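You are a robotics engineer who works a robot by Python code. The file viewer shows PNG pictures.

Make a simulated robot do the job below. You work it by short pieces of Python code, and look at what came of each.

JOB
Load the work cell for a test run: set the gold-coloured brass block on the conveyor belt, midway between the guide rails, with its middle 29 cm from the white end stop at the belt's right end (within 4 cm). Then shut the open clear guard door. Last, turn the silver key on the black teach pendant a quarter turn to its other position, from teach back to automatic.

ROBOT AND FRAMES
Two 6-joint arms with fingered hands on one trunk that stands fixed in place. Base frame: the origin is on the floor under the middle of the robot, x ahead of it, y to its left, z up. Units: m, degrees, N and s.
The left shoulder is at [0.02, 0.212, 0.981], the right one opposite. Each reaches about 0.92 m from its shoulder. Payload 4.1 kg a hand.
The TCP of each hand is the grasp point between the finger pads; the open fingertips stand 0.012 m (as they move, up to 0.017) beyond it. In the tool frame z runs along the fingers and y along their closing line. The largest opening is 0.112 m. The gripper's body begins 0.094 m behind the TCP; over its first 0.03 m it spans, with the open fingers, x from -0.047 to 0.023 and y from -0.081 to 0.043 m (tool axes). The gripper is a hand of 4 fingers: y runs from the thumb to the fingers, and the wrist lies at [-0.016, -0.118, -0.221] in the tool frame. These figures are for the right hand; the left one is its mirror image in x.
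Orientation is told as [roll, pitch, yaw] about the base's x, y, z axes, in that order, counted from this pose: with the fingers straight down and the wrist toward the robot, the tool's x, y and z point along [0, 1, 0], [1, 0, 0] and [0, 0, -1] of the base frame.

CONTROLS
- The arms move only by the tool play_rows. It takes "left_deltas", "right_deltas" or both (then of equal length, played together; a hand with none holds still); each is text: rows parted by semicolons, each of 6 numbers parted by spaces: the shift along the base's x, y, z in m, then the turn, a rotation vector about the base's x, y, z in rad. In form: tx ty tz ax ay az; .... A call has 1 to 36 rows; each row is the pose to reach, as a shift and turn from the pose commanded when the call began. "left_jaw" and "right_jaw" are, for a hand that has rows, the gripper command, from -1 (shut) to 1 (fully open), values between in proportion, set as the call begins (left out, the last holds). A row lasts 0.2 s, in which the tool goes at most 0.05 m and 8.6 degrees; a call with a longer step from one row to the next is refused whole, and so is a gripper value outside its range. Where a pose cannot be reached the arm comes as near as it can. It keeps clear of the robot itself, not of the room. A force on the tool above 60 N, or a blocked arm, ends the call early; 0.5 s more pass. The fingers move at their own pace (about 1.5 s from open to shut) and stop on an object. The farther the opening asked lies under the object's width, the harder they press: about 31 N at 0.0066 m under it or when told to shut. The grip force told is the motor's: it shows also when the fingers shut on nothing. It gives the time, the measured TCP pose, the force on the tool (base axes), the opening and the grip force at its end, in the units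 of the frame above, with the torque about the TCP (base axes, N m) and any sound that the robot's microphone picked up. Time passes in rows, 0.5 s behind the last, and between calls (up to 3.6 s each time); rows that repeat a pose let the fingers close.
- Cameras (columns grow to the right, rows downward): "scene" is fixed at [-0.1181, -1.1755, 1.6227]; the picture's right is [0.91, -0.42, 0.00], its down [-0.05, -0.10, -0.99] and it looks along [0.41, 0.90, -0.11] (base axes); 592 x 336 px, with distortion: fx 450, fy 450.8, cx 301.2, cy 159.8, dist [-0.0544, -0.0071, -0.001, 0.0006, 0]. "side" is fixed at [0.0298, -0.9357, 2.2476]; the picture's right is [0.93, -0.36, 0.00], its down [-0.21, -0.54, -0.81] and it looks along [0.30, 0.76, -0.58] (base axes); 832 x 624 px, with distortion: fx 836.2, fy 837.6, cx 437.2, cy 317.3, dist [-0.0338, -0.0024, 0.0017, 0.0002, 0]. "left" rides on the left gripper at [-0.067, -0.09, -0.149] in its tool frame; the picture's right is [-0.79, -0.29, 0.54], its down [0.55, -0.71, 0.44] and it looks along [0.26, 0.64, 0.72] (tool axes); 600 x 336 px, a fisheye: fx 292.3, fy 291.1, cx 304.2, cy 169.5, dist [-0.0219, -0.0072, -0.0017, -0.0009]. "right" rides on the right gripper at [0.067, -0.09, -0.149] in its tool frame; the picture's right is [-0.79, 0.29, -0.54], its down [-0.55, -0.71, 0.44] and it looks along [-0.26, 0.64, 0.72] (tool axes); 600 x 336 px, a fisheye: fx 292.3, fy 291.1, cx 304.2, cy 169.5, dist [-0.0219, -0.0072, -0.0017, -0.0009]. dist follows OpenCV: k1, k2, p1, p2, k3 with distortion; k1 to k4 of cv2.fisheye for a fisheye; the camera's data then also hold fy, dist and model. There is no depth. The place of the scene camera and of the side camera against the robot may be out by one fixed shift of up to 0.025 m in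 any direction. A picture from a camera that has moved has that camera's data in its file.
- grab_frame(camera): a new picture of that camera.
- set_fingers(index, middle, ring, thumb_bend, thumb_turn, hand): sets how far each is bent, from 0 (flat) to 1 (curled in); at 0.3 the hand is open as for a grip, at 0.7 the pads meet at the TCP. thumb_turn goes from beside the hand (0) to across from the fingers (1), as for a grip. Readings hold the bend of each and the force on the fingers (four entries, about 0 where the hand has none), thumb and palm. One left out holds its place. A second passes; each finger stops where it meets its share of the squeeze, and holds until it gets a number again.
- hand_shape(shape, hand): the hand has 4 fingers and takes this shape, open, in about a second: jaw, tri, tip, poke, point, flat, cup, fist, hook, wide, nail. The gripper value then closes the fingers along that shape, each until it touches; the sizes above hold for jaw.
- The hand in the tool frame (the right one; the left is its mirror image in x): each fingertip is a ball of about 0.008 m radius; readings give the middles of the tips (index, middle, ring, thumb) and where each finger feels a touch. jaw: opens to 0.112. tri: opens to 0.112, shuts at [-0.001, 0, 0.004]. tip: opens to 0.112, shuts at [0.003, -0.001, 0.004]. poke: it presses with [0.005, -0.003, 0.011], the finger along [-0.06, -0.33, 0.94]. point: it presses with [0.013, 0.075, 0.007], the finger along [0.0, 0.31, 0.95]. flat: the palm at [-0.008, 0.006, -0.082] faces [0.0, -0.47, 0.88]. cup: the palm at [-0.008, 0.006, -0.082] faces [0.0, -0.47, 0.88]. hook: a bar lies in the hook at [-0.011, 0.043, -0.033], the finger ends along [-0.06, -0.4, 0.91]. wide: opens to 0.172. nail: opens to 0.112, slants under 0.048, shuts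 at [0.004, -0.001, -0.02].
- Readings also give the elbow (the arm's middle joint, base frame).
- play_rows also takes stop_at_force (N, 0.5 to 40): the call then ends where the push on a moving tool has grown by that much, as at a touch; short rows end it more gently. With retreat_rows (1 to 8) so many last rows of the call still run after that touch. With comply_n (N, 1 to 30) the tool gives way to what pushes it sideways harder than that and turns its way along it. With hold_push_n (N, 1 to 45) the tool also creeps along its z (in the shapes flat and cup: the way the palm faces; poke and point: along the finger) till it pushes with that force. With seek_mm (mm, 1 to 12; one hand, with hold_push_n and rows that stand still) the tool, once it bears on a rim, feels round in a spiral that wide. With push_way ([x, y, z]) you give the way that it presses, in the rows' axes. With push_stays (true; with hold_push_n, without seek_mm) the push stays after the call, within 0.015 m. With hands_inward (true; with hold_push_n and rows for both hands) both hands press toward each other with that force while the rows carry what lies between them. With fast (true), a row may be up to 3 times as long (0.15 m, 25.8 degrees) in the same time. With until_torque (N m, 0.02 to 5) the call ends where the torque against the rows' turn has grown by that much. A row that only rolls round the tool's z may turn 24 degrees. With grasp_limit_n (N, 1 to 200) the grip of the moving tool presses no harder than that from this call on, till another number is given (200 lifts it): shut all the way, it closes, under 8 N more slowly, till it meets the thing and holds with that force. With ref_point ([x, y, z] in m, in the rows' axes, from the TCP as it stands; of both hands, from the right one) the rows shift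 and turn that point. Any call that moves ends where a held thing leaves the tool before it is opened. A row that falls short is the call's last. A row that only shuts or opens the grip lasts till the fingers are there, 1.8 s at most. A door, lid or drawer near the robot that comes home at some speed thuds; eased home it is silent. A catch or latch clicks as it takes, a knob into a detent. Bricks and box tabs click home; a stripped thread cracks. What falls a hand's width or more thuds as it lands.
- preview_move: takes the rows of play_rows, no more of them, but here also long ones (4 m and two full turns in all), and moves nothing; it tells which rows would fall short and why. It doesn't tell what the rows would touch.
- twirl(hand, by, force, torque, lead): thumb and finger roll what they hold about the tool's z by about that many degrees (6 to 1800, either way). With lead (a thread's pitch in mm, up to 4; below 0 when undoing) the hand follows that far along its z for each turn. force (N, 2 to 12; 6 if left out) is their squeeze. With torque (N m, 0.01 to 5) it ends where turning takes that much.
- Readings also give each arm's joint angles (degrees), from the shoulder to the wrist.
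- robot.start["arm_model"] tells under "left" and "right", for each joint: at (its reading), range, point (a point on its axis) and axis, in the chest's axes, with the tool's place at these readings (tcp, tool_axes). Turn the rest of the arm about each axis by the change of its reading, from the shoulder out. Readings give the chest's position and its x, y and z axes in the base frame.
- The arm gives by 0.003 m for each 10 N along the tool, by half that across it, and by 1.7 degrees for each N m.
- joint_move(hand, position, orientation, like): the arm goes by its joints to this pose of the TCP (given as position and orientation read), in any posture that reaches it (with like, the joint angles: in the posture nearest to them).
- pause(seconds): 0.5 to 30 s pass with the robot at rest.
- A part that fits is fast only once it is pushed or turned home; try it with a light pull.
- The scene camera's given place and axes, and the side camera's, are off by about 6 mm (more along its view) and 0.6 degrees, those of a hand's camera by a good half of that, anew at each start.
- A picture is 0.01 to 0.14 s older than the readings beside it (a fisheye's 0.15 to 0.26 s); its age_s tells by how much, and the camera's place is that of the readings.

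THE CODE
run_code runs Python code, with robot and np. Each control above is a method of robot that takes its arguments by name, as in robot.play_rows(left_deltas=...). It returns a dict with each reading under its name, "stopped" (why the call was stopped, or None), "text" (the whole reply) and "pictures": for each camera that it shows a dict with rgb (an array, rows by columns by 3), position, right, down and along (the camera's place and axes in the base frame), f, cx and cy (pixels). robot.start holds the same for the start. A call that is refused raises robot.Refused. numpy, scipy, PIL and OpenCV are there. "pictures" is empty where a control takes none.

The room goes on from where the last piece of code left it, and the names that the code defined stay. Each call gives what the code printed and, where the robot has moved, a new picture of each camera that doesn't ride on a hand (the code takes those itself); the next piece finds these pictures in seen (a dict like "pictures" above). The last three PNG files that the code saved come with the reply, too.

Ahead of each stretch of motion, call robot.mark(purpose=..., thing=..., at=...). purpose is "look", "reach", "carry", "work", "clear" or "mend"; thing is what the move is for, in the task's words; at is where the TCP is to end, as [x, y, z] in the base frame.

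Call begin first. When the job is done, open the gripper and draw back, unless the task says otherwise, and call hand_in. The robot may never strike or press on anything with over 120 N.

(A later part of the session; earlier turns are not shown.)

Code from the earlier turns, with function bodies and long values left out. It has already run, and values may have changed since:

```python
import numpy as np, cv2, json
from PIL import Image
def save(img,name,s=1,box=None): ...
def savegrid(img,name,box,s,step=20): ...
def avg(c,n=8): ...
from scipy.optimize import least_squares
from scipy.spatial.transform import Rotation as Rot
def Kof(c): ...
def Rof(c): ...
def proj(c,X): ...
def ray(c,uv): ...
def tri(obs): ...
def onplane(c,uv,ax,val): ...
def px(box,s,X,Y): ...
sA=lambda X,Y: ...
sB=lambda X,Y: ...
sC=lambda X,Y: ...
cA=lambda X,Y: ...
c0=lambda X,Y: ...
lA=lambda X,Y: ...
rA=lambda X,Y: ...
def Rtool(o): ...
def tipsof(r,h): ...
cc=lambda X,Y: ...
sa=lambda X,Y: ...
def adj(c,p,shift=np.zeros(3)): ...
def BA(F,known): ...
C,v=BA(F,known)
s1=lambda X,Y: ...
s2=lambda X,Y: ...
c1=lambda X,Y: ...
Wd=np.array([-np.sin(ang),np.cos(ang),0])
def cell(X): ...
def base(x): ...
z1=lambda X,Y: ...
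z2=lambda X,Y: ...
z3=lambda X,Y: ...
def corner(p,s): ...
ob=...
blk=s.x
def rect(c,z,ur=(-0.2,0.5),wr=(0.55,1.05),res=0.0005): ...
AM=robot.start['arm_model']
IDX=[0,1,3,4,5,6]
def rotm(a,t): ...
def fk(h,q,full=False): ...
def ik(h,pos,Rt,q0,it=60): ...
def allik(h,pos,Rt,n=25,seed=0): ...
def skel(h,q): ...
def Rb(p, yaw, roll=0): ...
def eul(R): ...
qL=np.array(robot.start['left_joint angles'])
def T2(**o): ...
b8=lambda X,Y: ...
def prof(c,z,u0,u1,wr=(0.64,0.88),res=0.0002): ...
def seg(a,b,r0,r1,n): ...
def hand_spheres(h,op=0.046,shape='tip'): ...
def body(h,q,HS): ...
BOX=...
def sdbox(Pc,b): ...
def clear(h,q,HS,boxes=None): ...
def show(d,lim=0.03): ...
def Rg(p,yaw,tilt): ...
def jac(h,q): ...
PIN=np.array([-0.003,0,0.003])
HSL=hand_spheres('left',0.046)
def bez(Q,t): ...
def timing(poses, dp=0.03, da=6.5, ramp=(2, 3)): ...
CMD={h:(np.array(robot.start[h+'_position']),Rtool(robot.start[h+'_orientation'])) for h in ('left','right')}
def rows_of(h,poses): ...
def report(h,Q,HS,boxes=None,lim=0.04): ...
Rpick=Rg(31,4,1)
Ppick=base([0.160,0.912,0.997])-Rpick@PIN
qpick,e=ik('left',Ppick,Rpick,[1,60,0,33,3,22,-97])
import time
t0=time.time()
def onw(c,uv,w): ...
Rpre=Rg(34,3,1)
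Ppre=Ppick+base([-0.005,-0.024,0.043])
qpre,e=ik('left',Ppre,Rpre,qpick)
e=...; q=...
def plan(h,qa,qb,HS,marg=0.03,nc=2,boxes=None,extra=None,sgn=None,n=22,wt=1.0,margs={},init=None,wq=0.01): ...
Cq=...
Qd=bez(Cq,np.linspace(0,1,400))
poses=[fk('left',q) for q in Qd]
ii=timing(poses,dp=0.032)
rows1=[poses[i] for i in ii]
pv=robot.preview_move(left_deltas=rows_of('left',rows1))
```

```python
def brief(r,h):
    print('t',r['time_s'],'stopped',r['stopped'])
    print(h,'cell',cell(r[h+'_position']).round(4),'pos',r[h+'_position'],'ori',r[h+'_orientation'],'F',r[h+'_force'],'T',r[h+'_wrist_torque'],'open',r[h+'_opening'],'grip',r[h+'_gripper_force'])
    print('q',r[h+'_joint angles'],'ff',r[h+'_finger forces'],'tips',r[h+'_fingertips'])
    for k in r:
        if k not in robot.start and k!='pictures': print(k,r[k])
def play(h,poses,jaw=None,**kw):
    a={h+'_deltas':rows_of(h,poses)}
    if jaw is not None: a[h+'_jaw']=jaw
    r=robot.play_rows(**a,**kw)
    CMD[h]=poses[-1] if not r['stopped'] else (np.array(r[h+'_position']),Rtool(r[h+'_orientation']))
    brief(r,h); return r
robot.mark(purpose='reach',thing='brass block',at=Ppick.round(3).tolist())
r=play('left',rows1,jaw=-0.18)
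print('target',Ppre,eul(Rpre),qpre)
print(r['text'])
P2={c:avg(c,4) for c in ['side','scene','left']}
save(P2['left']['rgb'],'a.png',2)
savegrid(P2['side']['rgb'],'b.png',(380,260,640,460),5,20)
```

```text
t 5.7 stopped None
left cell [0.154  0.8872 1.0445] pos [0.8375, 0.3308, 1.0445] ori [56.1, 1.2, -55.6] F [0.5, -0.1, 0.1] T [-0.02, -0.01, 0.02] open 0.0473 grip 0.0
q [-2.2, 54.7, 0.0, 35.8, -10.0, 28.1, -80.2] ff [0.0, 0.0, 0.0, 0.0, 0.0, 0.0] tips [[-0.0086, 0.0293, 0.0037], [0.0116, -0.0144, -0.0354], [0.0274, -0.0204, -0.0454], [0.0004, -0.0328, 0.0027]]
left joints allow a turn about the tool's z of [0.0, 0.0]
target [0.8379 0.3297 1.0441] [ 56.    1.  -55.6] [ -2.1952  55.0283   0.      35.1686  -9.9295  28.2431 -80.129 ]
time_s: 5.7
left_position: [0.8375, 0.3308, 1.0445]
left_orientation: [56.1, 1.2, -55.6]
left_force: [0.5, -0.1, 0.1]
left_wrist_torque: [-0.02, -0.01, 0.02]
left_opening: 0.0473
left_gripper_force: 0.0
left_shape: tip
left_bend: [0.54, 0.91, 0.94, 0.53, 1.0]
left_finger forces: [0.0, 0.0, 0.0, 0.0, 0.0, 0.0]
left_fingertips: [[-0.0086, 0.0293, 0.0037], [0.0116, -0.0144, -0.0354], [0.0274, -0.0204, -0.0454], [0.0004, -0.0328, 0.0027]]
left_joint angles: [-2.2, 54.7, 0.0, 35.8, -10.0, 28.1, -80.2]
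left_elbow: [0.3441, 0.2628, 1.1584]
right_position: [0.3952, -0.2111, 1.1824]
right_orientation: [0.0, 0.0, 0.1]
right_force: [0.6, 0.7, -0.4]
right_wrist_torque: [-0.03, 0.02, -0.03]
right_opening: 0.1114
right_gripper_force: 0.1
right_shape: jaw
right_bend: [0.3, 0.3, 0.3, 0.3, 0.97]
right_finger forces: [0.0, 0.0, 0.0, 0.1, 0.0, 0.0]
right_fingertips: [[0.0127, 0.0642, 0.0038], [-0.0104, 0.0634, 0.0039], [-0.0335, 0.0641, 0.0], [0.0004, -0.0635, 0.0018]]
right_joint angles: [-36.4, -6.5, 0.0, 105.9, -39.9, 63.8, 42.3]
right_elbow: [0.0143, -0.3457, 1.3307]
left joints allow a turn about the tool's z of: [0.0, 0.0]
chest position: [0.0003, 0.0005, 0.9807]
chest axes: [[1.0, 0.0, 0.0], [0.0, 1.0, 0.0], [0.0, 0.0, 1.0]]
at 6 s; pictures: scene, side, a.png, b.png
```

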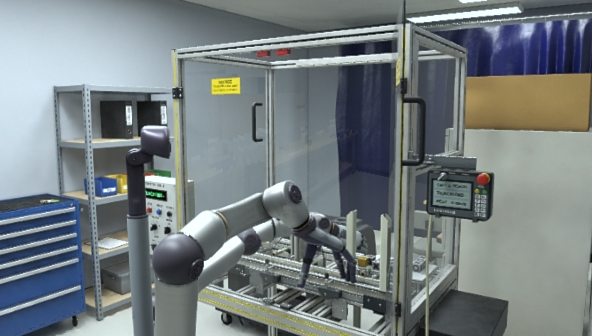

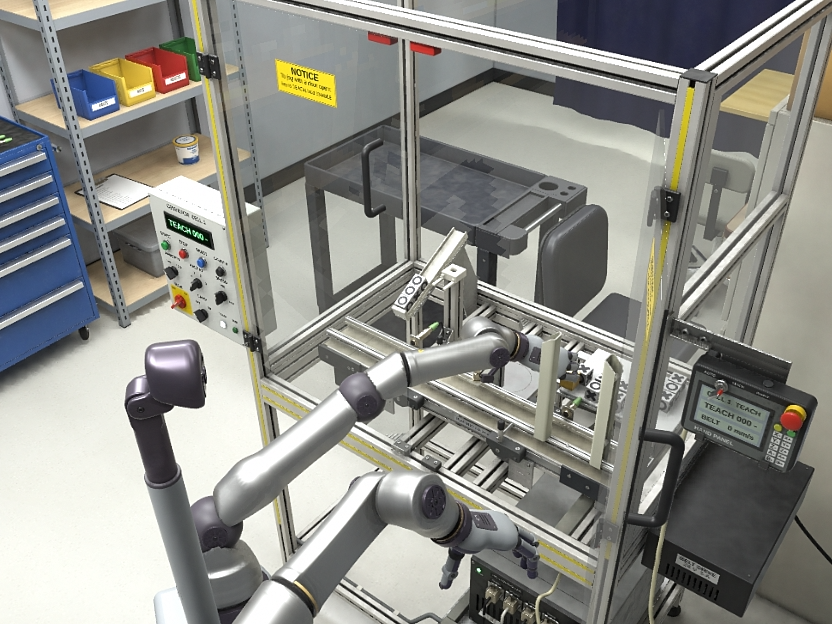

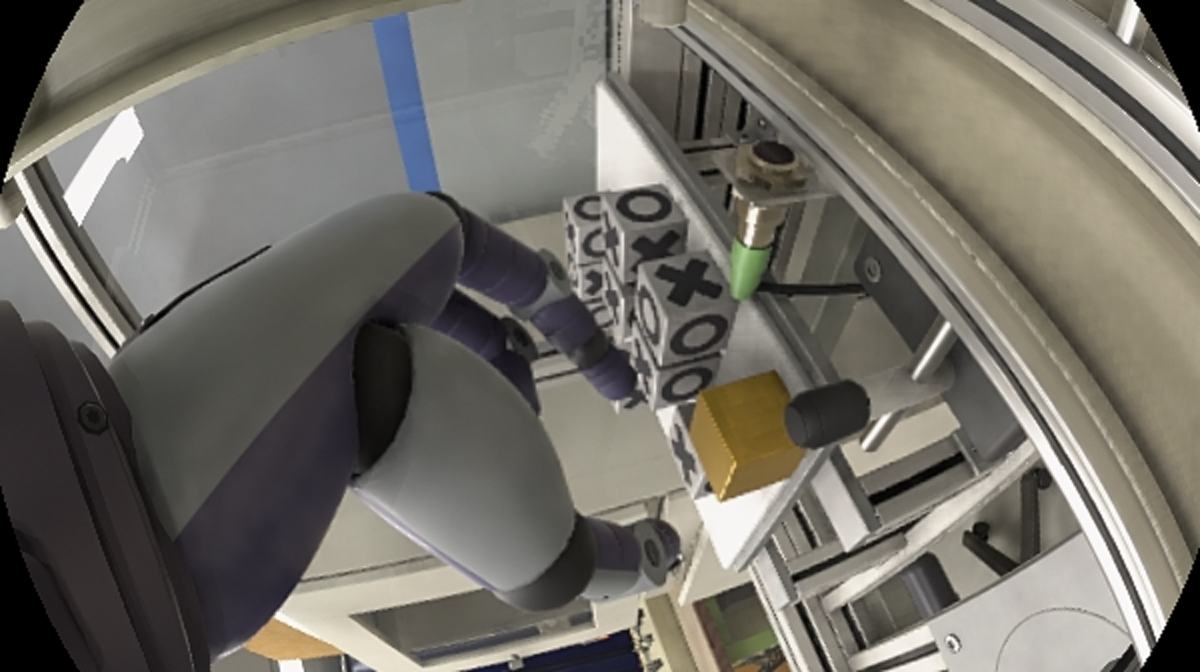

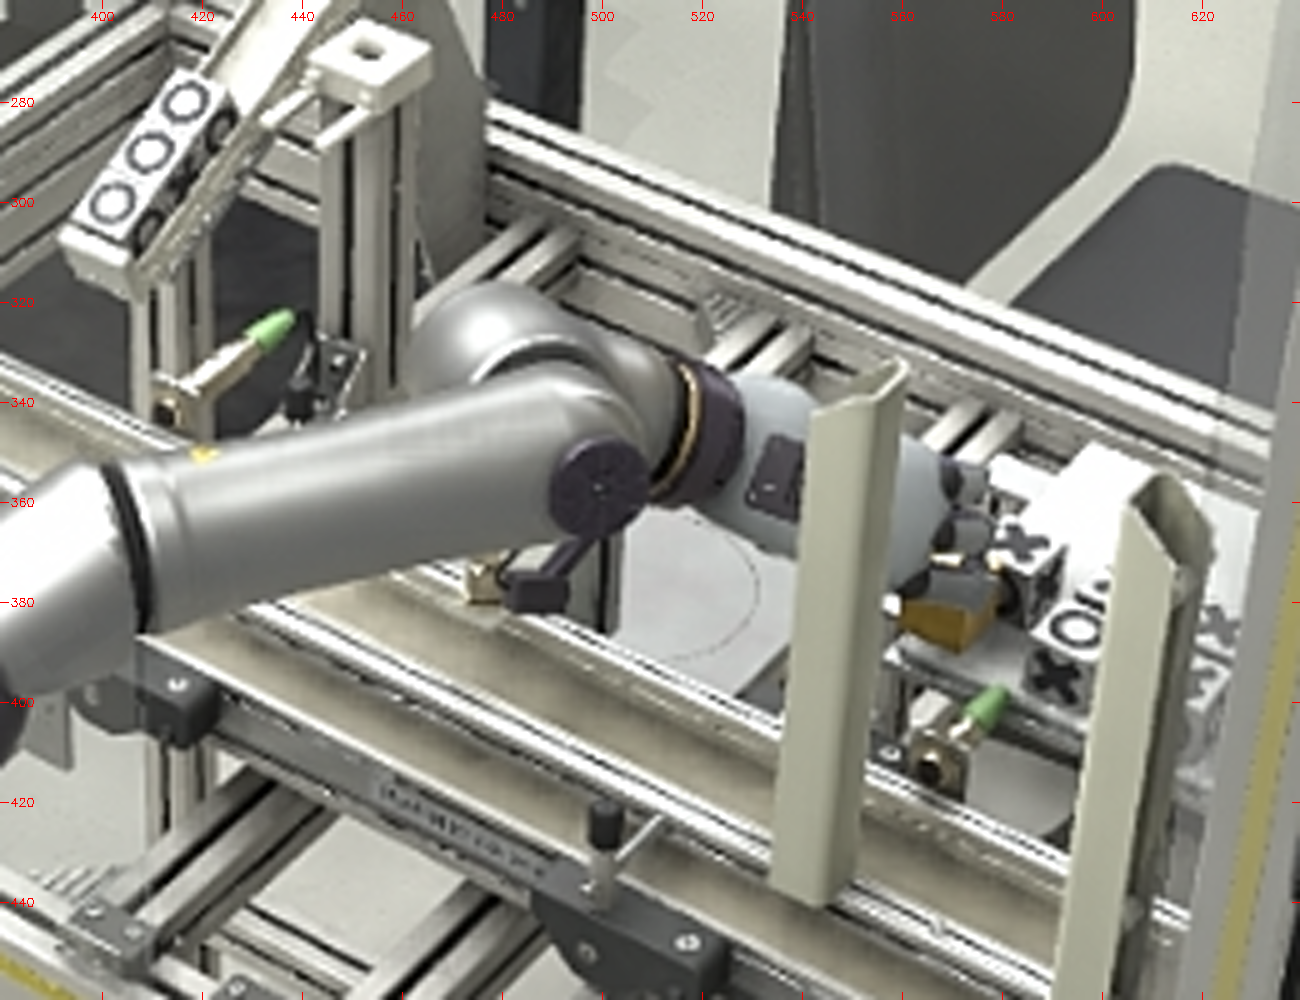

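```python
savegrid(P2['left']['rgb'],'a.png',(300,110,490,270),7,10)
cl=P2['left']
im=cv2.resize(cl['rgb'],None,fx=2.5,fy=2.5,interpolation=cv2.INTER_CUBIC).copy()
def drawbox(im,c,lo,hi,s,col=(255,0,0),off=(0,0)):
    lo=np.array(lo);hi=np.array(hi)
    for ax in range(3):
        o=[i for i in range(3) if i!=ax]
        for a in (0,1):
            for b in (0,1):
                p=lo.copy(); p[o[0]]=(lo,hi)[a][o[0]]; p[o[1]]=(lo,hi)[b][o[1]]; q=p.copy(); q[ax]=hi[ax]
                X=base(p+(q-p)*np.linspace(0,1,30)[:,None]); uv=(proj(c,X)-off+0.5)*s
                cv2.polylines(im,[uv.astype(np.int32)],False,col,1)
drawbox(im,cl,blk[:3]-0.016,blk[:3]+0.016,2.5)
drawbox(im,cl,[0.0,0.801,0.947],[0.3,0.818,0.968],2.5,(0,255,0)); drawbox(im,cl,[0.05,0.729,0.947],[0.3,0.749,0.968],2.5,(0,255,0))
drawbox(im,cl,*BOX['Ocube'],2.5,(0,0,255)); drawbox(im,cl,*BOX['post1'],2.5,(0,0,255))
for t in (proj(cl,tipsof(r,'left'))+0.5)*2.5: cv2.circle(im,tuple(t.astype(int)),4,(255,255,0),-1)
Image.fromarray(im).save('b.png')
print(cell(cl['position']))
```

```text
[0.0732 0.7206 1.0746]
at 6 s; pictures: a.png, b.png
```

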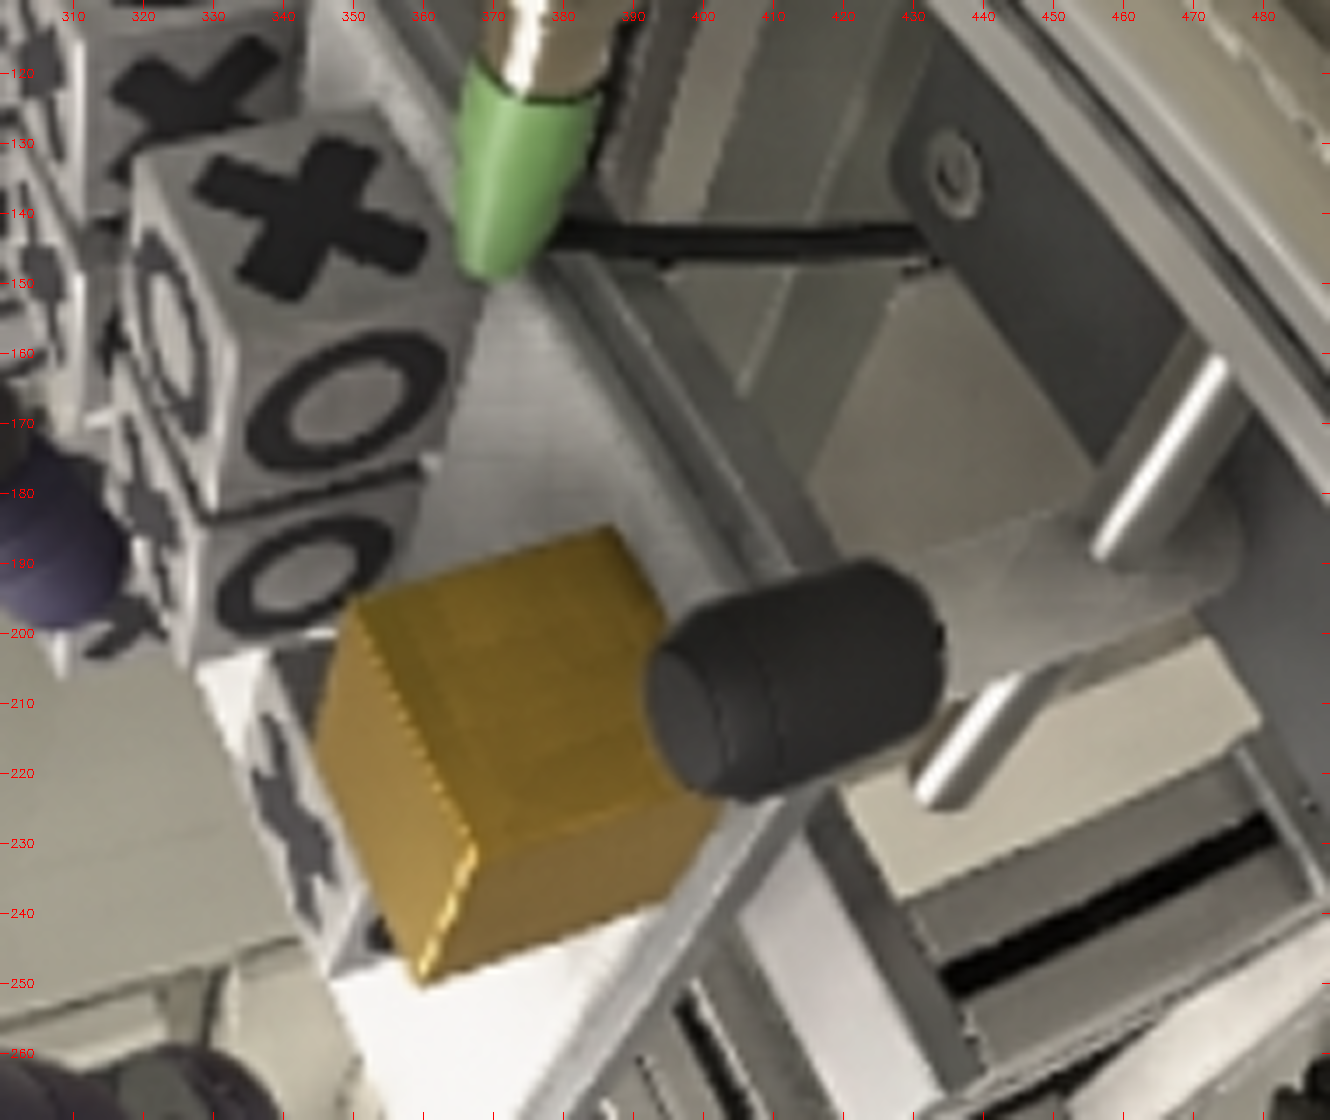

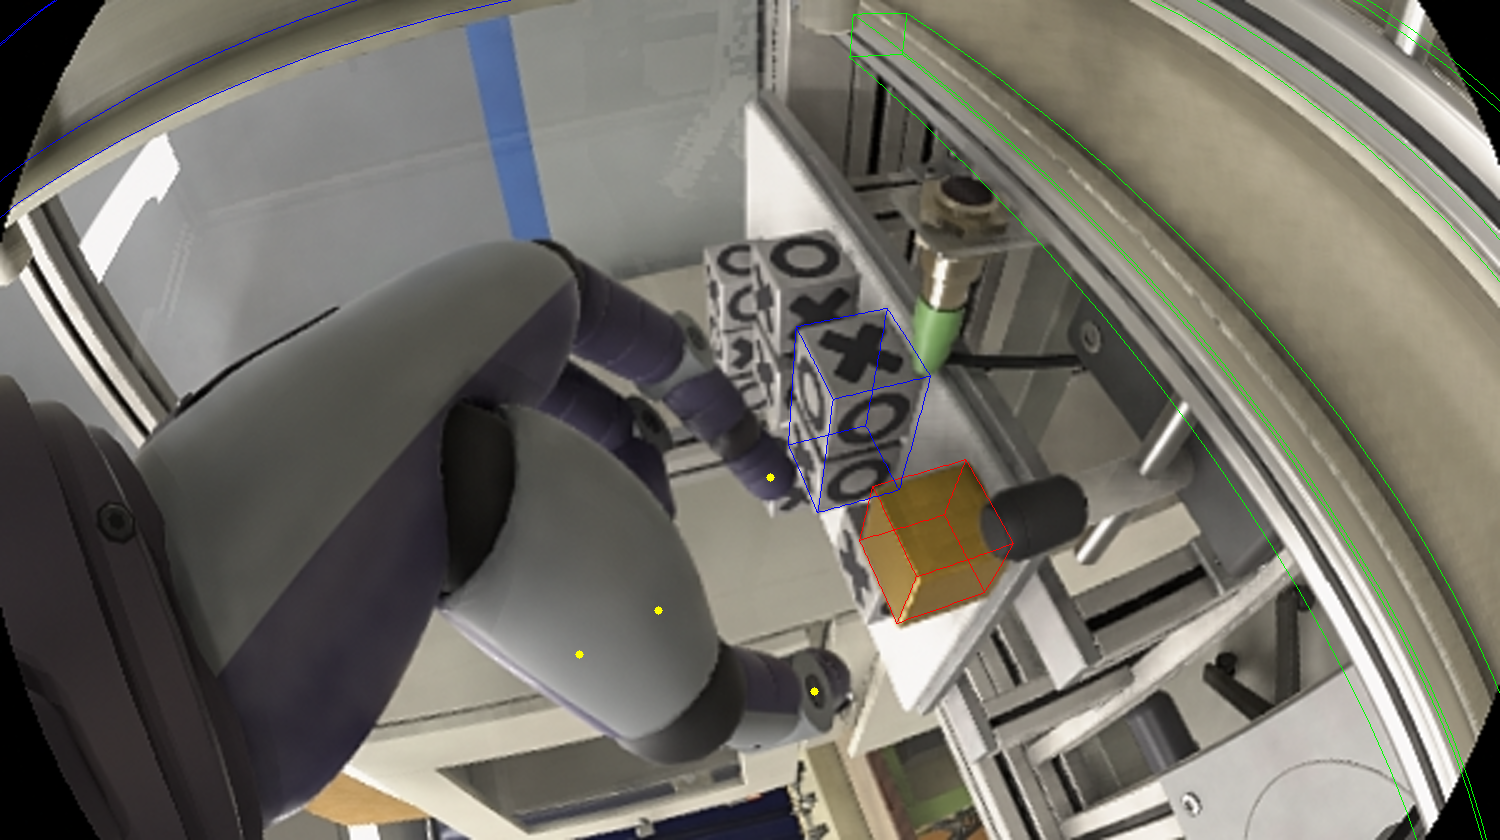

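```python
y7=lambda X,Y:px((300,110),7,X,Y)
for z in (0.995,1.0,1.005): print(z,cell(onplane(cl,y7(682,718),2,z)))
print('base',cell(onplane(cl,y7(1180,550),2,0.946)))
C['l2']=cl
ob2=ob[:7]+[('l2',(1,-1,1),y7(353,598)),('l2',(1,-1,-1),y7(614,520)),('l2',(-1,-1,1),y7(474,858)),('l2',(-1,1,1),y7(420,992)),('l2',(1,1,1),y7(312,745)),('l2',(-1,1,-1),y7(665,905))]
s=least_squares(lambda p:np.concatenate([proj(C[c],corner(p,sg))[0]-uv for c,sg,uv in ob2]),blk); print(s.x,np.degrees(s.x[6]),s.fun.round(1)); blk2=s.x
BOX['knob2']=([0.111,0.838,0.94],[0.131,0.862,1.003])
Rpick=Rg(31,3,1)
PIN=np.array([-0.0035,-0.0015,0.003])
Ppick=base([blk2[0]-0.001,blk2[1]-0.0005,0.9965])-Rpick@PIN
qpick,e=ik('left',Ppick,Rpick,qpick); report('left',[qpick],hand_spheres('left',0.046))
for t in np.array(r['left_fingertips']): print(cell(Ppick+Rpick@t))
```

```text
0.995 [0.1367 0.8637 0.995 ]
1.0 [0.1327 0.8548 1.    ]
1.005 [0.1287 0.8458 1.005 ]
base [0.1306 0.853  0.946 ]
[ 0.1607  0.9142  0.9878  0.0332  0.0334  0.0324 -0.0111] -0.6370314053448667 [ 0.6  0.2  0.2  0.4 -0.3  0.5  0.1  0.4 -0.1  0.1  0.  -0.2 -0.4  0.2 -0.3 -0.4 -0.1  0.   0.6  0.4 -0.3 -0.1 -0.2  0.7 -0.  -0.2]
[ -0.  63.  27.  -7.  26. -86.] [0.161 0.913 1.001] det -0.00017 {'Ldoor': 20, 'post1': 38, 'rail1': 35, 'sensor': 27, 'sensor2': 5, 'plate': 11, 'Xcube': 8, 'Ocube': -2, 'knob2': 12}
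[0.1905 0.9133 0.9912]
[0.1487 0.8879 1.0294]
[0.1431 0.8872 1.0482]
[0.1285 0.9138 1.0005]
at 6 s; pictures: none, as the robot has not moved
```

```python
BOX['knob2']=([0.117,0.84,0.94],[0.139,0.862,1.004])
Rpick=Rg(31,3,-1)
Ppick=base([blk2[0]-0.0005,blk2[1]-0.0005,0.9945])-Rpick@PIN
def lerp(A,B,t):
    return (A[0]+(B[0]-A[0])*t, Rot.from_rotvec(Rot.from_matrix(B[1]@A[1].T).as_rotvec()*t).as_matrix()@A[1])
A=CMD['left']; B=(Ppick,Rpick)
rows=[]
for t in (0.12,0.32,0.55,0.75,0.9,1.0):
    p,R=lerp(A,B,t); p=p+base([0.003,0.004,0])*np.sin(np.pi*t); rows.append((p,R))
q=qpre
for p,R in rows:
    q,e=ik('left',p,R,q); report('left',[q],hand_spheres('left',0.041),lim=0.025)
pv=robot.preview_move(left_deltas=rows_of('left',rows)); print(pv['text'])
if 'every row is in reach' in pv['text']:
    robot.mark(purpose='reach',thing='brass block',at=Ppick.round(3).tolist())
    r=play('left',rows,jaw=-0.25,stop_at_force=6)
    P3={c:avg(c,3) for c in ['side','left']}
    save(P3['left']['rgb'],'a.png',4,(220,90,460,320))
    savegrid(P3['side']['rgb'],'b.png',(500,320,640,430),8,20)
```

```text
[ -2.  56.  33.  -9.  28. -81.] [0.157 0.892 1.039] det -0.00024 {'Ldoor': 23}
[ -1.  59.  30.  -8.  29. -83.] [0.16  0.899 1.03 ] det -0.00021 {'Ldoor': 22, 'Ocube': 18}
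[ -1.  61.  28.  -6.  28. -84.] [0.162 0.905 1.019] det -0.00018 {'Ldoor': 21, 'sensor2': 20, 'Xcube': 16, 'Ocube': 10, 'knob2': 24}
[ -0.  61.  28.  -5.  26. -86.] [0.162 0.909 1.01 ] det -0.00018 {'Ldoor': 19, 'sensor2': 13, 'plate': 21, 'Xcube': 11, 'Ocube': 4, 'knob2': 18}
[  0.  61.  29.  -4.  24. -87.] [0.162 0.912 1.004] det -0.00019 {'Ldoor': 17, 'sensor2': 9, 'plate': 15, 'Xcube': 9, 'Ocube': 0, 'knob2': 12}
[  0.  61.  30.  -4.  23. -87.] [0.162 0.913 0.999] det -0.00019 {'Ldoor': 15, 'sensor': 20, 'sensor2': 5, 'plate': 10, 'Xcube': 8, 'Ocube': 0, 'knob2': 9}
every row is in reach
left fingertips at the last pose, as now bent (base frame): [[0.879, 0.313, 0.99], [0.834, 0.337, 1.026], [0.83, 0.342, 1.045], [0.847, 0.366, 0.997]]
t 8.3 stopped None
left cell [0.1611 0.9129 1.0001] pos [0.8631, 0.3381, 1.0001] ori [58.9, -0.8, -55.6] F [-0.3, 0.3, -0.2] T [0.03, 0.01, 0.01] open 0.0405 grip 0.1
q [0.3, 61.3, 0.0, 30.2, -3.7, 23.2, -87.3] ff [0.2, 0.0, 0.1, 0.0, 0.1, 0.0] tips [[-0.0081, 0.0281, 0.0051], [0.011, -0.0157, -0.0345], [0.0272, -0.0228, -0.0449], [-0.0004, -0.0298, 0.0029]]
left joints allow a turn about the tool's z of [0.0, -10.0]
at 8 s; pictures: scene, side, a.png, b.png
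```

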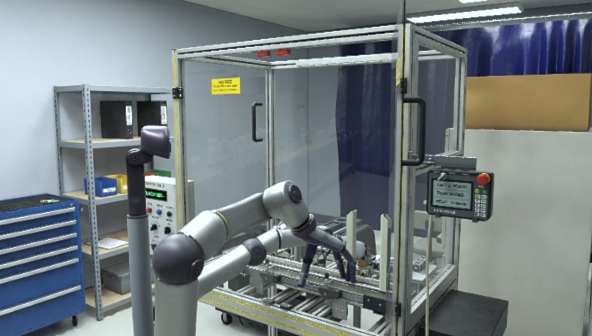

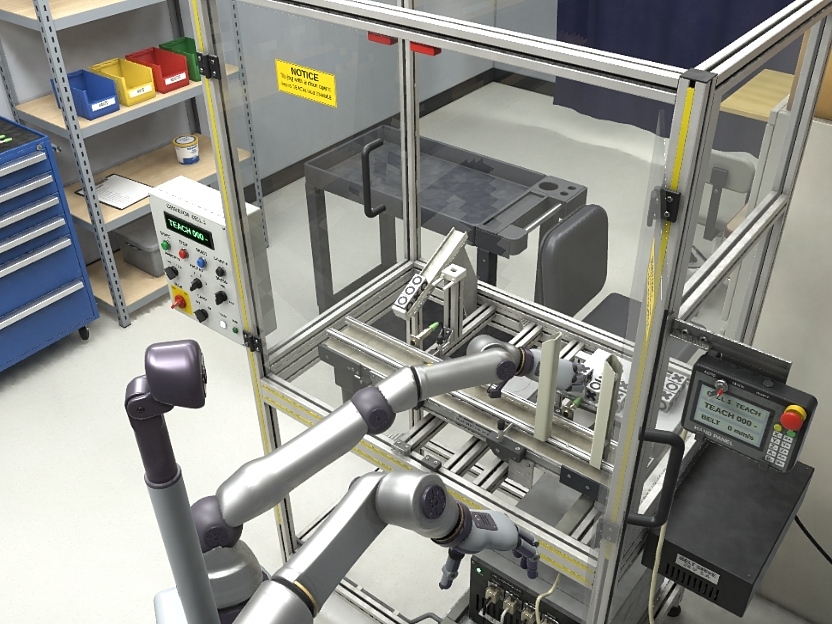

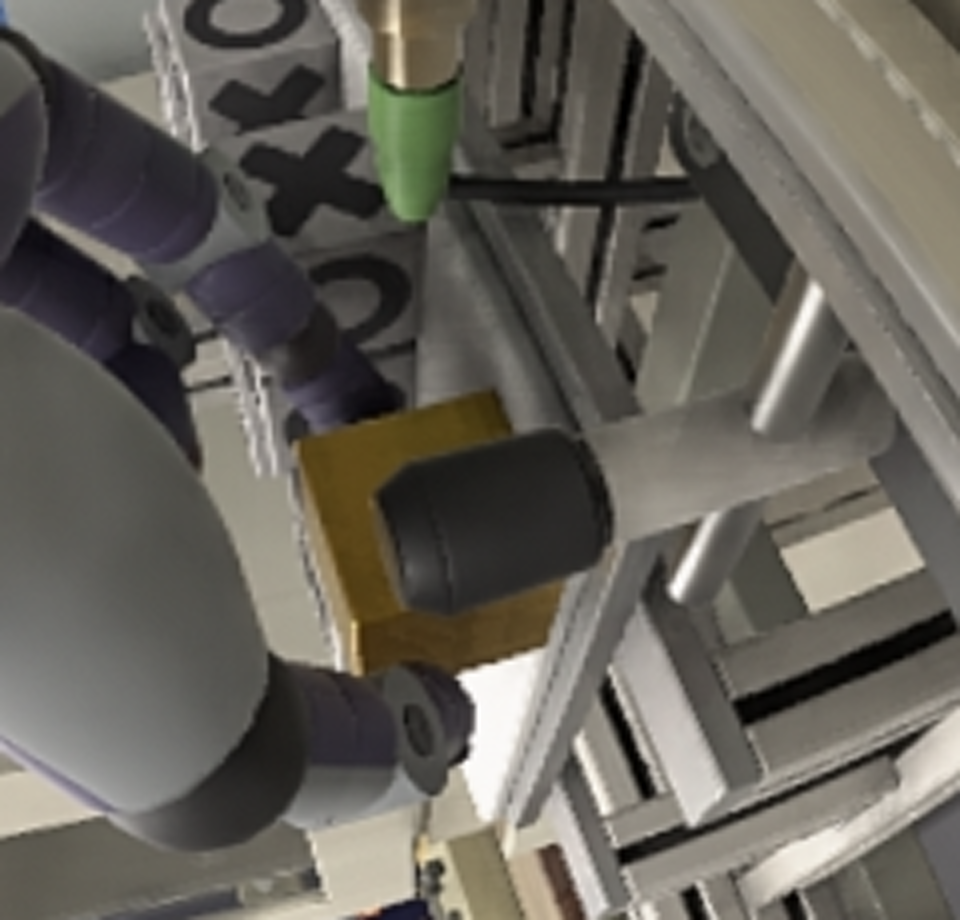

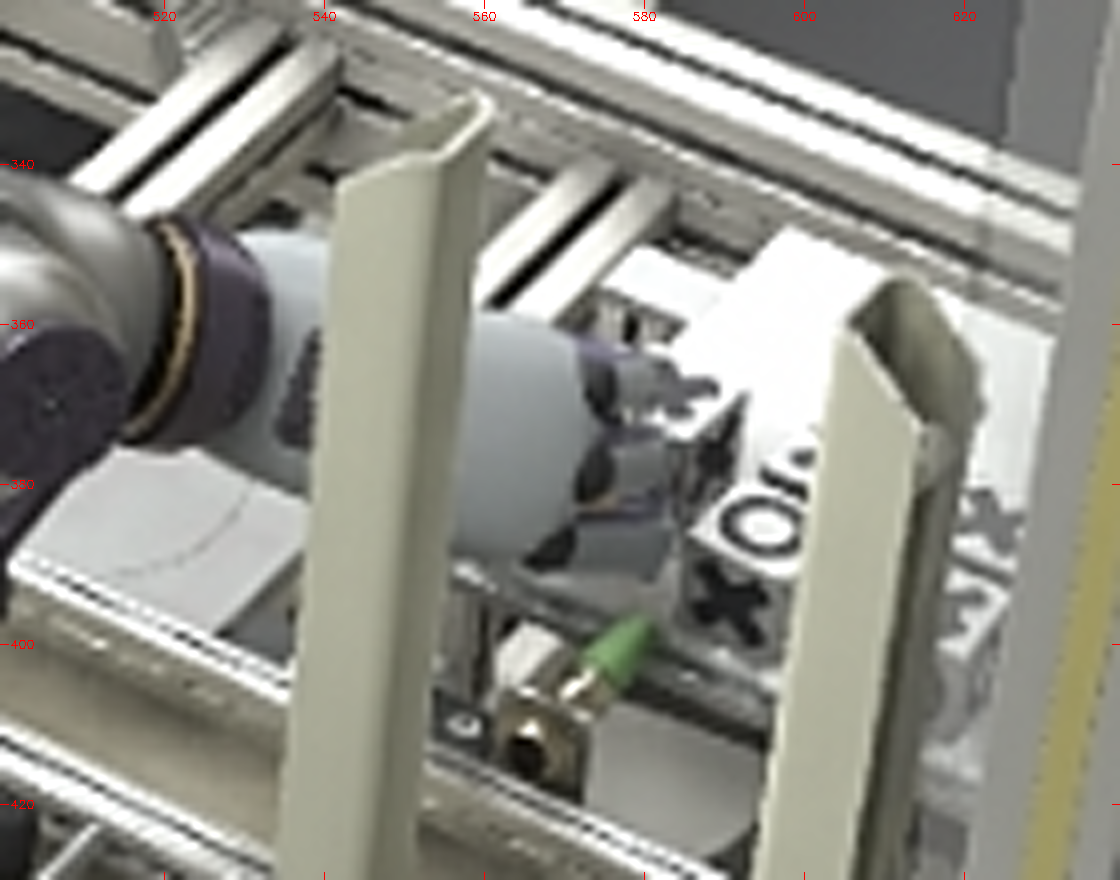

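```python
r=play('left',[CMD['left']],jaw=-1,grasp_limit_n=20)
P3={c:avg(c,3) for c in ['side','left']}
save(P3['left']['rgb'],'a.png',4,(220,90,460,320))
print(cell(tipsof(r,'left')))
```

```text
t 9.6 stopped None
left cell [0.1616 0.9128 0.9998] pos [0.8633, 0.3376, 0.9998] ori [58.9, -0.9, -55.6] F [0.1, -0.6, 0.5] T [-0.07, -0.01, -0.01] open 0.0284 grip 19.5
q [0.3, 61.4, 0.0, 30.1, -3.5, 23.2, -87.3] ff [18.7, 0.0, 0.1, 0.0, 18.4, 0.0] tips [[-0.0089, 0.0202, 0.0042], [0.0111, -0.0187, -0.0445], [0.0271, -0.0242, -0.0551], [0.0016, -0.0238, 0.0028]]
left_mean force [-0.11, -0.19, 0.06]
left_touch [[-0.0066, 0.0151, 0.0045], None, None, [0.0005, -0.0176, 0.003]]
right_mean force [0.09, -0.1, -0.11]
left joints allow a turn about the tool's z of [0.0, -10.0]
[[0.182  0.9128 0.9903]
 [0.1441 0.8794 1.032 ]
 [0.1384 0.8783 1.0511]
 [0.1377 0.9147 0.9993]]
at 10 s; pictures: scene, side, a.png
```

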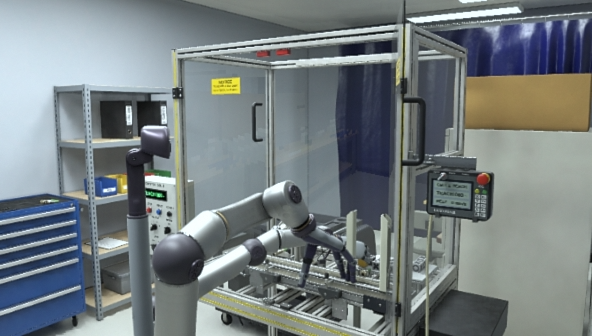

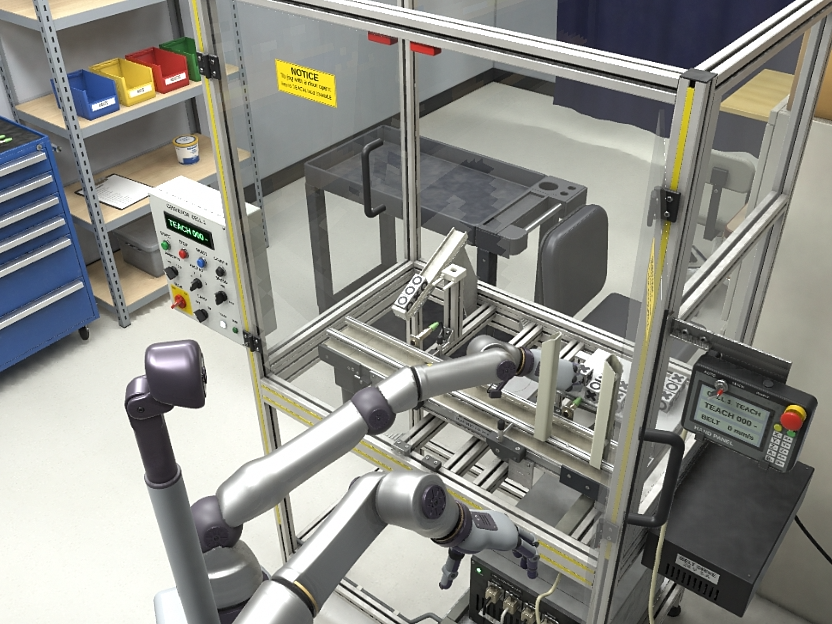

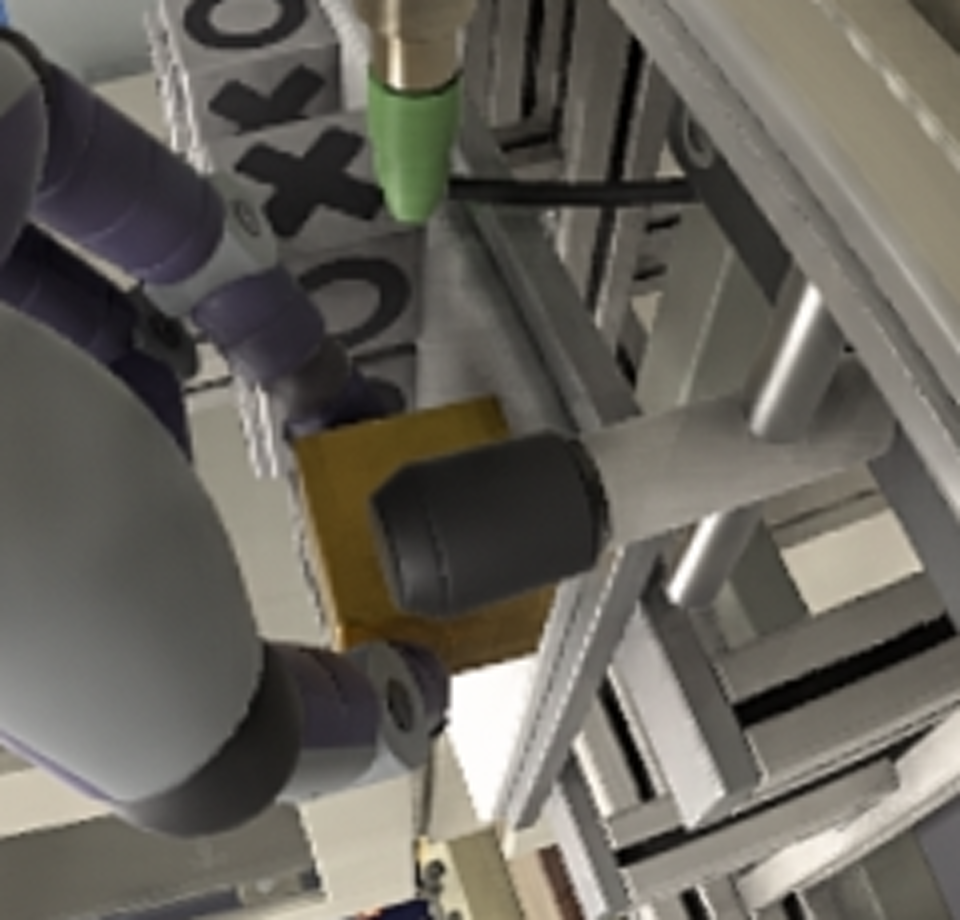

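```python
Pg,Rgr=np.array(r['left_position']),Rtool(r['left_orientation'])
bt=Rgr.T@(base([0.160,0.9142,0.9878])-Pg); print('block in tool',bt)
HSB=np.vstack([hand_spheres('left',0.03)]+[np.append(bt+Rgr.T@base(np.array([a,b,c])*0.009),0.0085) for a in (-1,1) for b in (-1,1) for c in (-1,1)])
HSo=hand_spheres('left',0.044)
for u in (0.098,0.105):
  for dy in (6,8,10,12):
    for p,tl_ in ((31,-1),(31,1),(33,1)):
        R=Rg(p,3+dy,tl_); Pp=base([u,0.776,0.9625])-R@bt
        q,e=ik('left',Pp,R,[0,33,0,88,45,-15,-135]); J=jac('left',q)
        print(u,dy,p,tl_,q[IDX].round(0),'e%.4f'%e,'det %.5f'%np.linalg.det(J),show(clear('left',q,HSo),0.03))
```

```text
block in tool [-0.0095 -0.0017  0.0075]
0.098 6 31 -1 [  -1.   34.   86.   47.  -10. -134.] e0.0000 det 0.00018 {'Ldoor': 8, 'post1': 19, 'rail1': 4, 'rail2': 13, 'belt': 11, 'knob': 5, 'rod': 20}
0.098 6 31 1 [   1.   34.   82.   69.   -8. -158.] e0.0000 det 0.00013 {'Ldoor': 1, 'post1': 18, 'rail1': 3, 'rail2': 13, 'belt': 10, 'knob': 4, 'rod': 20}
0.098 6 33 1 [   6.   34.   80.  110.   -3. -172.] e0.1516 det 0.00012 {'Ldoor': -33, 'post1': 8, 'rail1': -8, 'rail2': 20, 'belt': 2, 'knob': 13, 'rod': 21}
0.098 8 31 -1 [  -1.   34.   85.   54.  -12. -140.] e0.0000 det 0.00021 {'Ldoor': 16, 'post1': 18, 'rail1': 5, 'rail2': 12, 'belt': 11, 'knob': 5, 'rod': 22}
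0.098 8 31 1 [   0.   35.   82.   70.  -10. -158.] e0.0000 det 0.00020 {'Ldoor': 5, 'post1': 17, 'rail1': 4, 'rail2': 12, 'belt': 10, 'knob': 4, 'rod': 22}
0.098 8 33 1 [   3.   34.   80.   93.   -7. -172.] e0.0535 det 0.00017 {'Ldoor': -15, 'post1': 13, 'rail1': -2, 'rail2': 15, 'belt': 9, 'knob': 13, 'rod': 27}
0.098 10 31 -1 [  -1.   35.   84.   58.  -14. -144.] e0.0000 det 0.00027 {'Ldoor': 18, 'post1': 16, 'rail1': 5, 'rail2': 11, 'belt': 11, 'knob': 5, 'rod': 23}
0.098 10 31 1 [  -1.   35.   82.   71.  -12. -158.] e0.0000 det 0.00026 {'Ldoor': 9, 'post1': 16, 'rail1': 4, 'rail2': 11, 'belt': 10, 'knob': 4, 'rod': 23}
0.098 10 33 1 [   2.   35.   80.   88.  -10. -172.] e0.0165 det 0.00023 {'Ldoor': -8, 'post1': 15, 'rail1': 3, 'rail2': 11, 'belt': 9, 'knob': 9, 'rod': 26}
0.098 12 31 -1 [  -2.   35.   84.   62.  -16. -146.] e0.0000 det 0.00032 {'Ldoor': 21, 'post1': 15, 'rail1': 4, 'rail2': 10, 'belt': 11, 'knob': 5, 'rod': 25}
0.098 12 31 1 [  -1.   35.   82.   72.  -15. -158.] e0.0000 det 0.00032 {'Ldoor': 14, 'post1': 14, 'rail1': 4, 'rail2': 9, 'belt': 10, 'knob': 4, 'rod': 25}
0.098 12 33 1 [   1.   35.   80.   85.  -12. -171.] e0.0000 det 0.00030 {'Ldoor': -1, 'post1': 14, 'rail1': 6, 'rail2': 9, 'belt': 10, 'knob': 7, 'rod': 26}
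0.105 6 31 -1 [  -1.   35.   85.   51.  -10. -138.] e0.0000 det 0.00017 {'Ldoor': 15, 'post1': 12, 'rail1': 4, 'rail2': 13, 'belt': 11, 'knob': 5, 'rod': 25}
0.105 6 31 1 [   1.   35.   81.   72.   -8. -162.] e0.0000 det 0.00014 {'Ldoor': 1, 'post1': 11, 'rail1': 3, 'rail2': 13, 'belt': 10, 'knob': 4, 'rod': 25}
0.105 6 33 1 [   5.   35.   79.  109.   -4. -172.] e0.1425 det 0.00014 {'Ldoor': -25, 'post1': 1, 'rail1': -8, 'rail2': 20, 'belt': 3, 'knob': 8, 'rod': 16}
0.105 8 31 -1 [  -1.   35.   84.   57.  -12. -143.] e0.0000 det 0.00022 {'Ldoor': 18, 'post1': 11, 'rail1': 5, 'rail2': 12, 'belt': 11, 'knob': 5, 'rod': 27}
0.105 8 31 1 [  -0.   35.   81.   72.  -10. -161.] e0.0000 det 0.00021 {'Ldoor': 6, 'post1': 10, 'rail1': 4, 'rail2': 12, 'belt': 10, 'knob': 4, 'rod': 26}
0.105 8 33 1 [   3.   35.   79.   94.   -7. -172.] e0.0577 det 0.00019 {'Ldoor': -14, 'post1': 6, 'rail1': -3, 'rail2': 15, 'belt': 9, 'knob': 11, 'rod': 27}
0.105 10 31 -1 [  -2.   35.   83.   61.  -14. -146.] e0.0000 det 0.00027 {'Ldoor': 20, 'post1': 9, 'rail1': 5, 'rail2': 11, 'belt': 11, 'knob': 5, 'rod': 28}
0.105 10 31 1 [  -1.   36.   81.   73.  -13. -160.] e0.0000 det 0.00027 {'Ldoor': 12, 'post1': 9, 'rail1': 4, 'rail2': 11, 'belt': 10, 'knob': 5, 'rod': 28}
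0.105 10 33 1 [   1.   35.   79.   89.  -10. -172.] e0.0218 det 0.00025 {'Ldoor': -6, 'post1': 7, 'rail1': 2, 'rail2': 12, 'belt': 9, 'knob': 10}
0.105 12 31 -1 [  -2.   36.   83.   64.  -16. -148.] e0.0000 det 0.00033 {'Ldoor': 23, 'post1': 8, 'rail1': 4, 'rail2': 10, 'belt': 11, 'knob': 5, 'rod': 30}
0.105 12 31 1 [  -2.   36.   81.   74.  -15. -160.] e0.0000 det 0.00033 {'Ldoor': 17, 'post1': 7, 'rail1': 4, 'rail2': 9, 'belt': 10, 'knob': 6, 'rod': 30}
0.105 12 33 1 [   0.   36.   79.   87.  -13. -172.] e0.0009 det 0.00031 {'Ldoor': 2, 'post1': 7, 'rail1': 6, 'rail2': 9, 'belt': 10, 'knob': 9}
at 10 s; pictures: none, as the robot has not moved
```

```python
qg=np.array(r['left_joint angles'])
Rpl=Rg(30.5,13,-1.5); Ppl=base([0.099,0.776,0.9625])-Rpl@bt
qpl,e=ik('left',Ppl,Rpl,[0,33,0,88,45,-15,-135]); report('left',[qpl],HSo)
def bp(q):
    p,R=fk('left',q); M=R@Rgr.T; return cell(p+R@bt).round(3), round(float(np.degrees(np.arccos(M[2,2]))),1)
Rab=Rg(27,12,-2); Pab=base([0.098,0.776,1.012])-Rab@bt
qab,e=ik('left',Pab,Rab,qpl); print(e); report('left',[qab],HSB)
Rli=Rg(32,3,-1); Pli=base([0.148,0.888,1.046])-Rli@bt
qli,e=ik('left',Pli,Rli,qg); print(e); report('left',[qli],HSB)
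print('joint path')
for t in np.linspace(0,1,11):
    q=qli+(qab-qli)*t; print(bp(q),end=' '); report('left',[q],HSB)
print('lift')
A=CMD['left']; lift=[]
for d,t in (([0,-0.001,0.005],0.05),([0,-0.003,0.015],0.2),([-0.002,-0.008,0.03],0.45),([-0.006,-0.015,0.044],0.7),([-0.01,-0.022,0.054],0.9)):
    R=lerp(A,(Pli,Rli),t)[1]; lift.append((A[0]+A[1]@bt+base(d)-R@bt,R))
lift.append((Pli,Rli)); q=qg
for p,R in lift:
    q,e=ik('left',p,R,q); print(bp(q),end=' '); report('left',[q],HSB,lim=0.025)
print(robot.preview_move(left_deltas=rows_of('left',lift))['text'])
print('descent'); q=qab
for t in np.linspace(0.2,1,5):
    p,R=lerp((Pab,Rab),(Ppl,Rpl),t); q,e=ik('left',p,R,q); print(bp(q),end=' '); report('left',[q],HSB,lim=0.025)
```

```text
[  -2.   35.   86.   53.  -15. -138.] [0.101 0.775 0.975] det 0.00029 {'Ldoor': 23, 'post1': 16, 'rail1': 4, 'rail2': 11, 'belt': 11, 'knob': 4, 'rod': 24}
8.207557269392227e-07
[  -3.   31.   84.   61.  -13. -149.] [0.1   0.774 1.024] det 0.00026 {'Ldoor': 20, 'post1': 20, 'rail1': 30, 'rail2': 30}
7.006062224005386e-08
[ -2.  52.  41.  -8.  23. -81.] [0.15  0.887 1.058] det -0.00028 {'Ldoor': 14, 'post1': 33, 'sensor': 39, 'Xcube': 38, 'knob2': 29}
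joint path
(array([0.148, 0.888, 1.046]), 0.9) [ -2.  52.  41.  -8.  23. -81.] [0.15  0.887 1.058] det -0.00028 {'Ldoor': 14, 'post1': 33, 'sensor': 39, 'Xcube': 38, 'knob2': 29}
(array([0.158, 0.879, 1.047]), 2.0) [ -2.  50.  45.  -1.  20. -88.] [0.159 0.878 1.059] det -0.00029 {'Ldoor': 13, 'post1': 21, 'knob2': 28}
(array([0.165, 0.871, 1.049]), 4.0) [ -2.  48.  49.   6.  16. -95.] [0.165 0.869 1.061] det -0.00029 {'Ldoor': 13, 'post1': 10, 'knob2': 30}
(array([0.168, 0.862, 1.05 ]), 6.0) [  -2.   46.   54.   13.   12. -102.] [0.168 0.859 1.062] det -0.00027 {'Ldoor': 13, 'post1': 1, 'knob2': 32}
(array([0.167, 0.853, 1.05 ]), 7.5) [  -2.   43.   58.   19.    9. -109.] [0.168 0.85  1.062] det -0.00023 {'Ldoor': 11, 'post1': -5, 'knob2': 32}
(array([0.163, 0.843, 1.049]), 8.6) [  -2.   41.   62.   26.    5. -115.] [0.163 0.841 1.061] det -0.00018 {'Ldoor': 11, 'post1': -10, 'knob2': 29}
(array([0.156, 0.833, 1.046]), 9.1) [  -2.   39.   66.   33.    1. -122.] [0.156 0.83  1.058] det -0.00011 {'Ldoor': 13, 'post1': -20, 'knob2': 25}
(array([0.145, 0.822, 1.041]), 8.9) [  -2.   37.   71.   40.   -2. -129.] [0.146 0.819 1.052] det -0.00002 {'Ldoor': 14, 'post1': -14, 'knob2': 20}
(array([0.132, 0.809, 1.033]), 8.0) [  -3.   35.   75.   47.   -6. -136.] [0.133 0.806 1.045] det 0.00007 {'Ldoor': 15, 'post1': -6, 'knob2': 21}
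(array([0.116, 0.794, 1.024]), 6.3) [  -3.   33.   79.   54.  -10. -143.] [0.117 0.791 1.036] det 0.00016 {'Ldoor': 18, 'post1': 6, 'rail2': 38, 'knob2': 29}
(array([0.098, 0.776, 1.012]), 4.2) [  -3.   31.   84.   61.  -13. -149.] [0.1   0.774 1.024] det 0.00026 {'Ldoor': 20, 'post1': 20, 'rail1': 30, 'rail2': 30}
lift
(array([0.16 , 0.913, 0.992]), 0.1) [  0.  61.  30.  -4.  24. -87.] [0.162 0.912 1.004] det -0.00019 {'Ldoor': 16, 'sensor': 24, 'sensor2': 10, 'plate': 2, 'Xcube': 0, 'Ocube': 4, 'knob2': 13}
(array([0.16 , 0.911, 1.002]), 0.1) [ -0.  61.  29.  -5.  25. -86.] [0.162 0.91  1.014] det -0.00019 {'Ldoor': 18, 'sensor2': 16, 'plate': 12, 'Xcube': 2, 'Ocube': 10, 'knob2': 21}
(array([0.158, 0.906, 1.017]), 0.4) [ -1.  59.  30.  -6.  26. -85.] [0.16  0.905 1.029] det -0.00020 {'Ldoor': 18, 'sensor2': 23, 'Xcube': 7, 'Ocube': 22}
(array([0.154, 0.899, 1.031]), 0.6) [ -1.  56.  34.  -7.  25. -84.] [0.156 0.898 1.043] det -0.00024 {'Ldoor': 18, 'Xcube': 20}
(array([0.15 , 0.892, 1.041]), 0.8) [ -2.  53.  38.  -8.  24. -82.] [0.152 0.891 1.053] det -0.00027 {'Ldoor': 15}
(array([0.148, 0.888, 1.046]), 0.9) [ -2.  52.  41.  -8.  23. -81.] [0.15  0.887 1.058] det -0.00028 {'Ldoor': 14}
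every row is in reach
left fingertips at the last pose, as now bent (base frame): [[0.845, 0.318, 1.049], [0.797, 0.333, 1.091], [0.794, 0.337, 1.11], [0.824, 0.357, 1.058]]
descent
(array([0.098, 0.776, 1.002]), 3.5) [  -3.   32.   84.   59.  -14. -147.] [0.1   0.774 1.014] det 0.00026 {'Ldoor': 21, 'post1': 19, 'rail1': 21, 'rail2': 21}
(array([0.098, 0.776, 0.992]), 2.8) [  -2.   32.   85.   58.  -14. -144.] [0.1   0.774 1.004] det 0.00027 {'Ldoor': 21, 'post1': 19, 'rail1': 14, 'rail2': 13}
(array([0.099, 0.776, 0.982]), 2.2) [  -2.   33.   85.   56.  -14. -142.] [0.1   0.774 0.994] det 0.00028 {'Ldoor': 22, 'post1': 19, 'rail1': 9, 'rail2': 7, 'belt': 17, 'knob': 21}
(array([0.099, 0.776, 0.972]), 1.5) [  -2.   34.   85.   54.  -15. -140.] [0.101 0.775 0.984] det 0.00028 {'Ldoor': 22, 'post1': 18, 'rail1': 8, 'rail2': 6, 'belt': 8, 'knob': 13}
(array([0.099, 0.776, 0.962]), 0.8) [  -2.   35.   86.   53.  -15. -138.] [0.101 0.775 0.974] det 0.00029 {'Ldoor': 23, 'post1': 18, 'rail1': 5, 'rail2': 6, 'belt': -2, 'knob': 4, 'rod': 21}
at 10 s; pictures: scene, side
```

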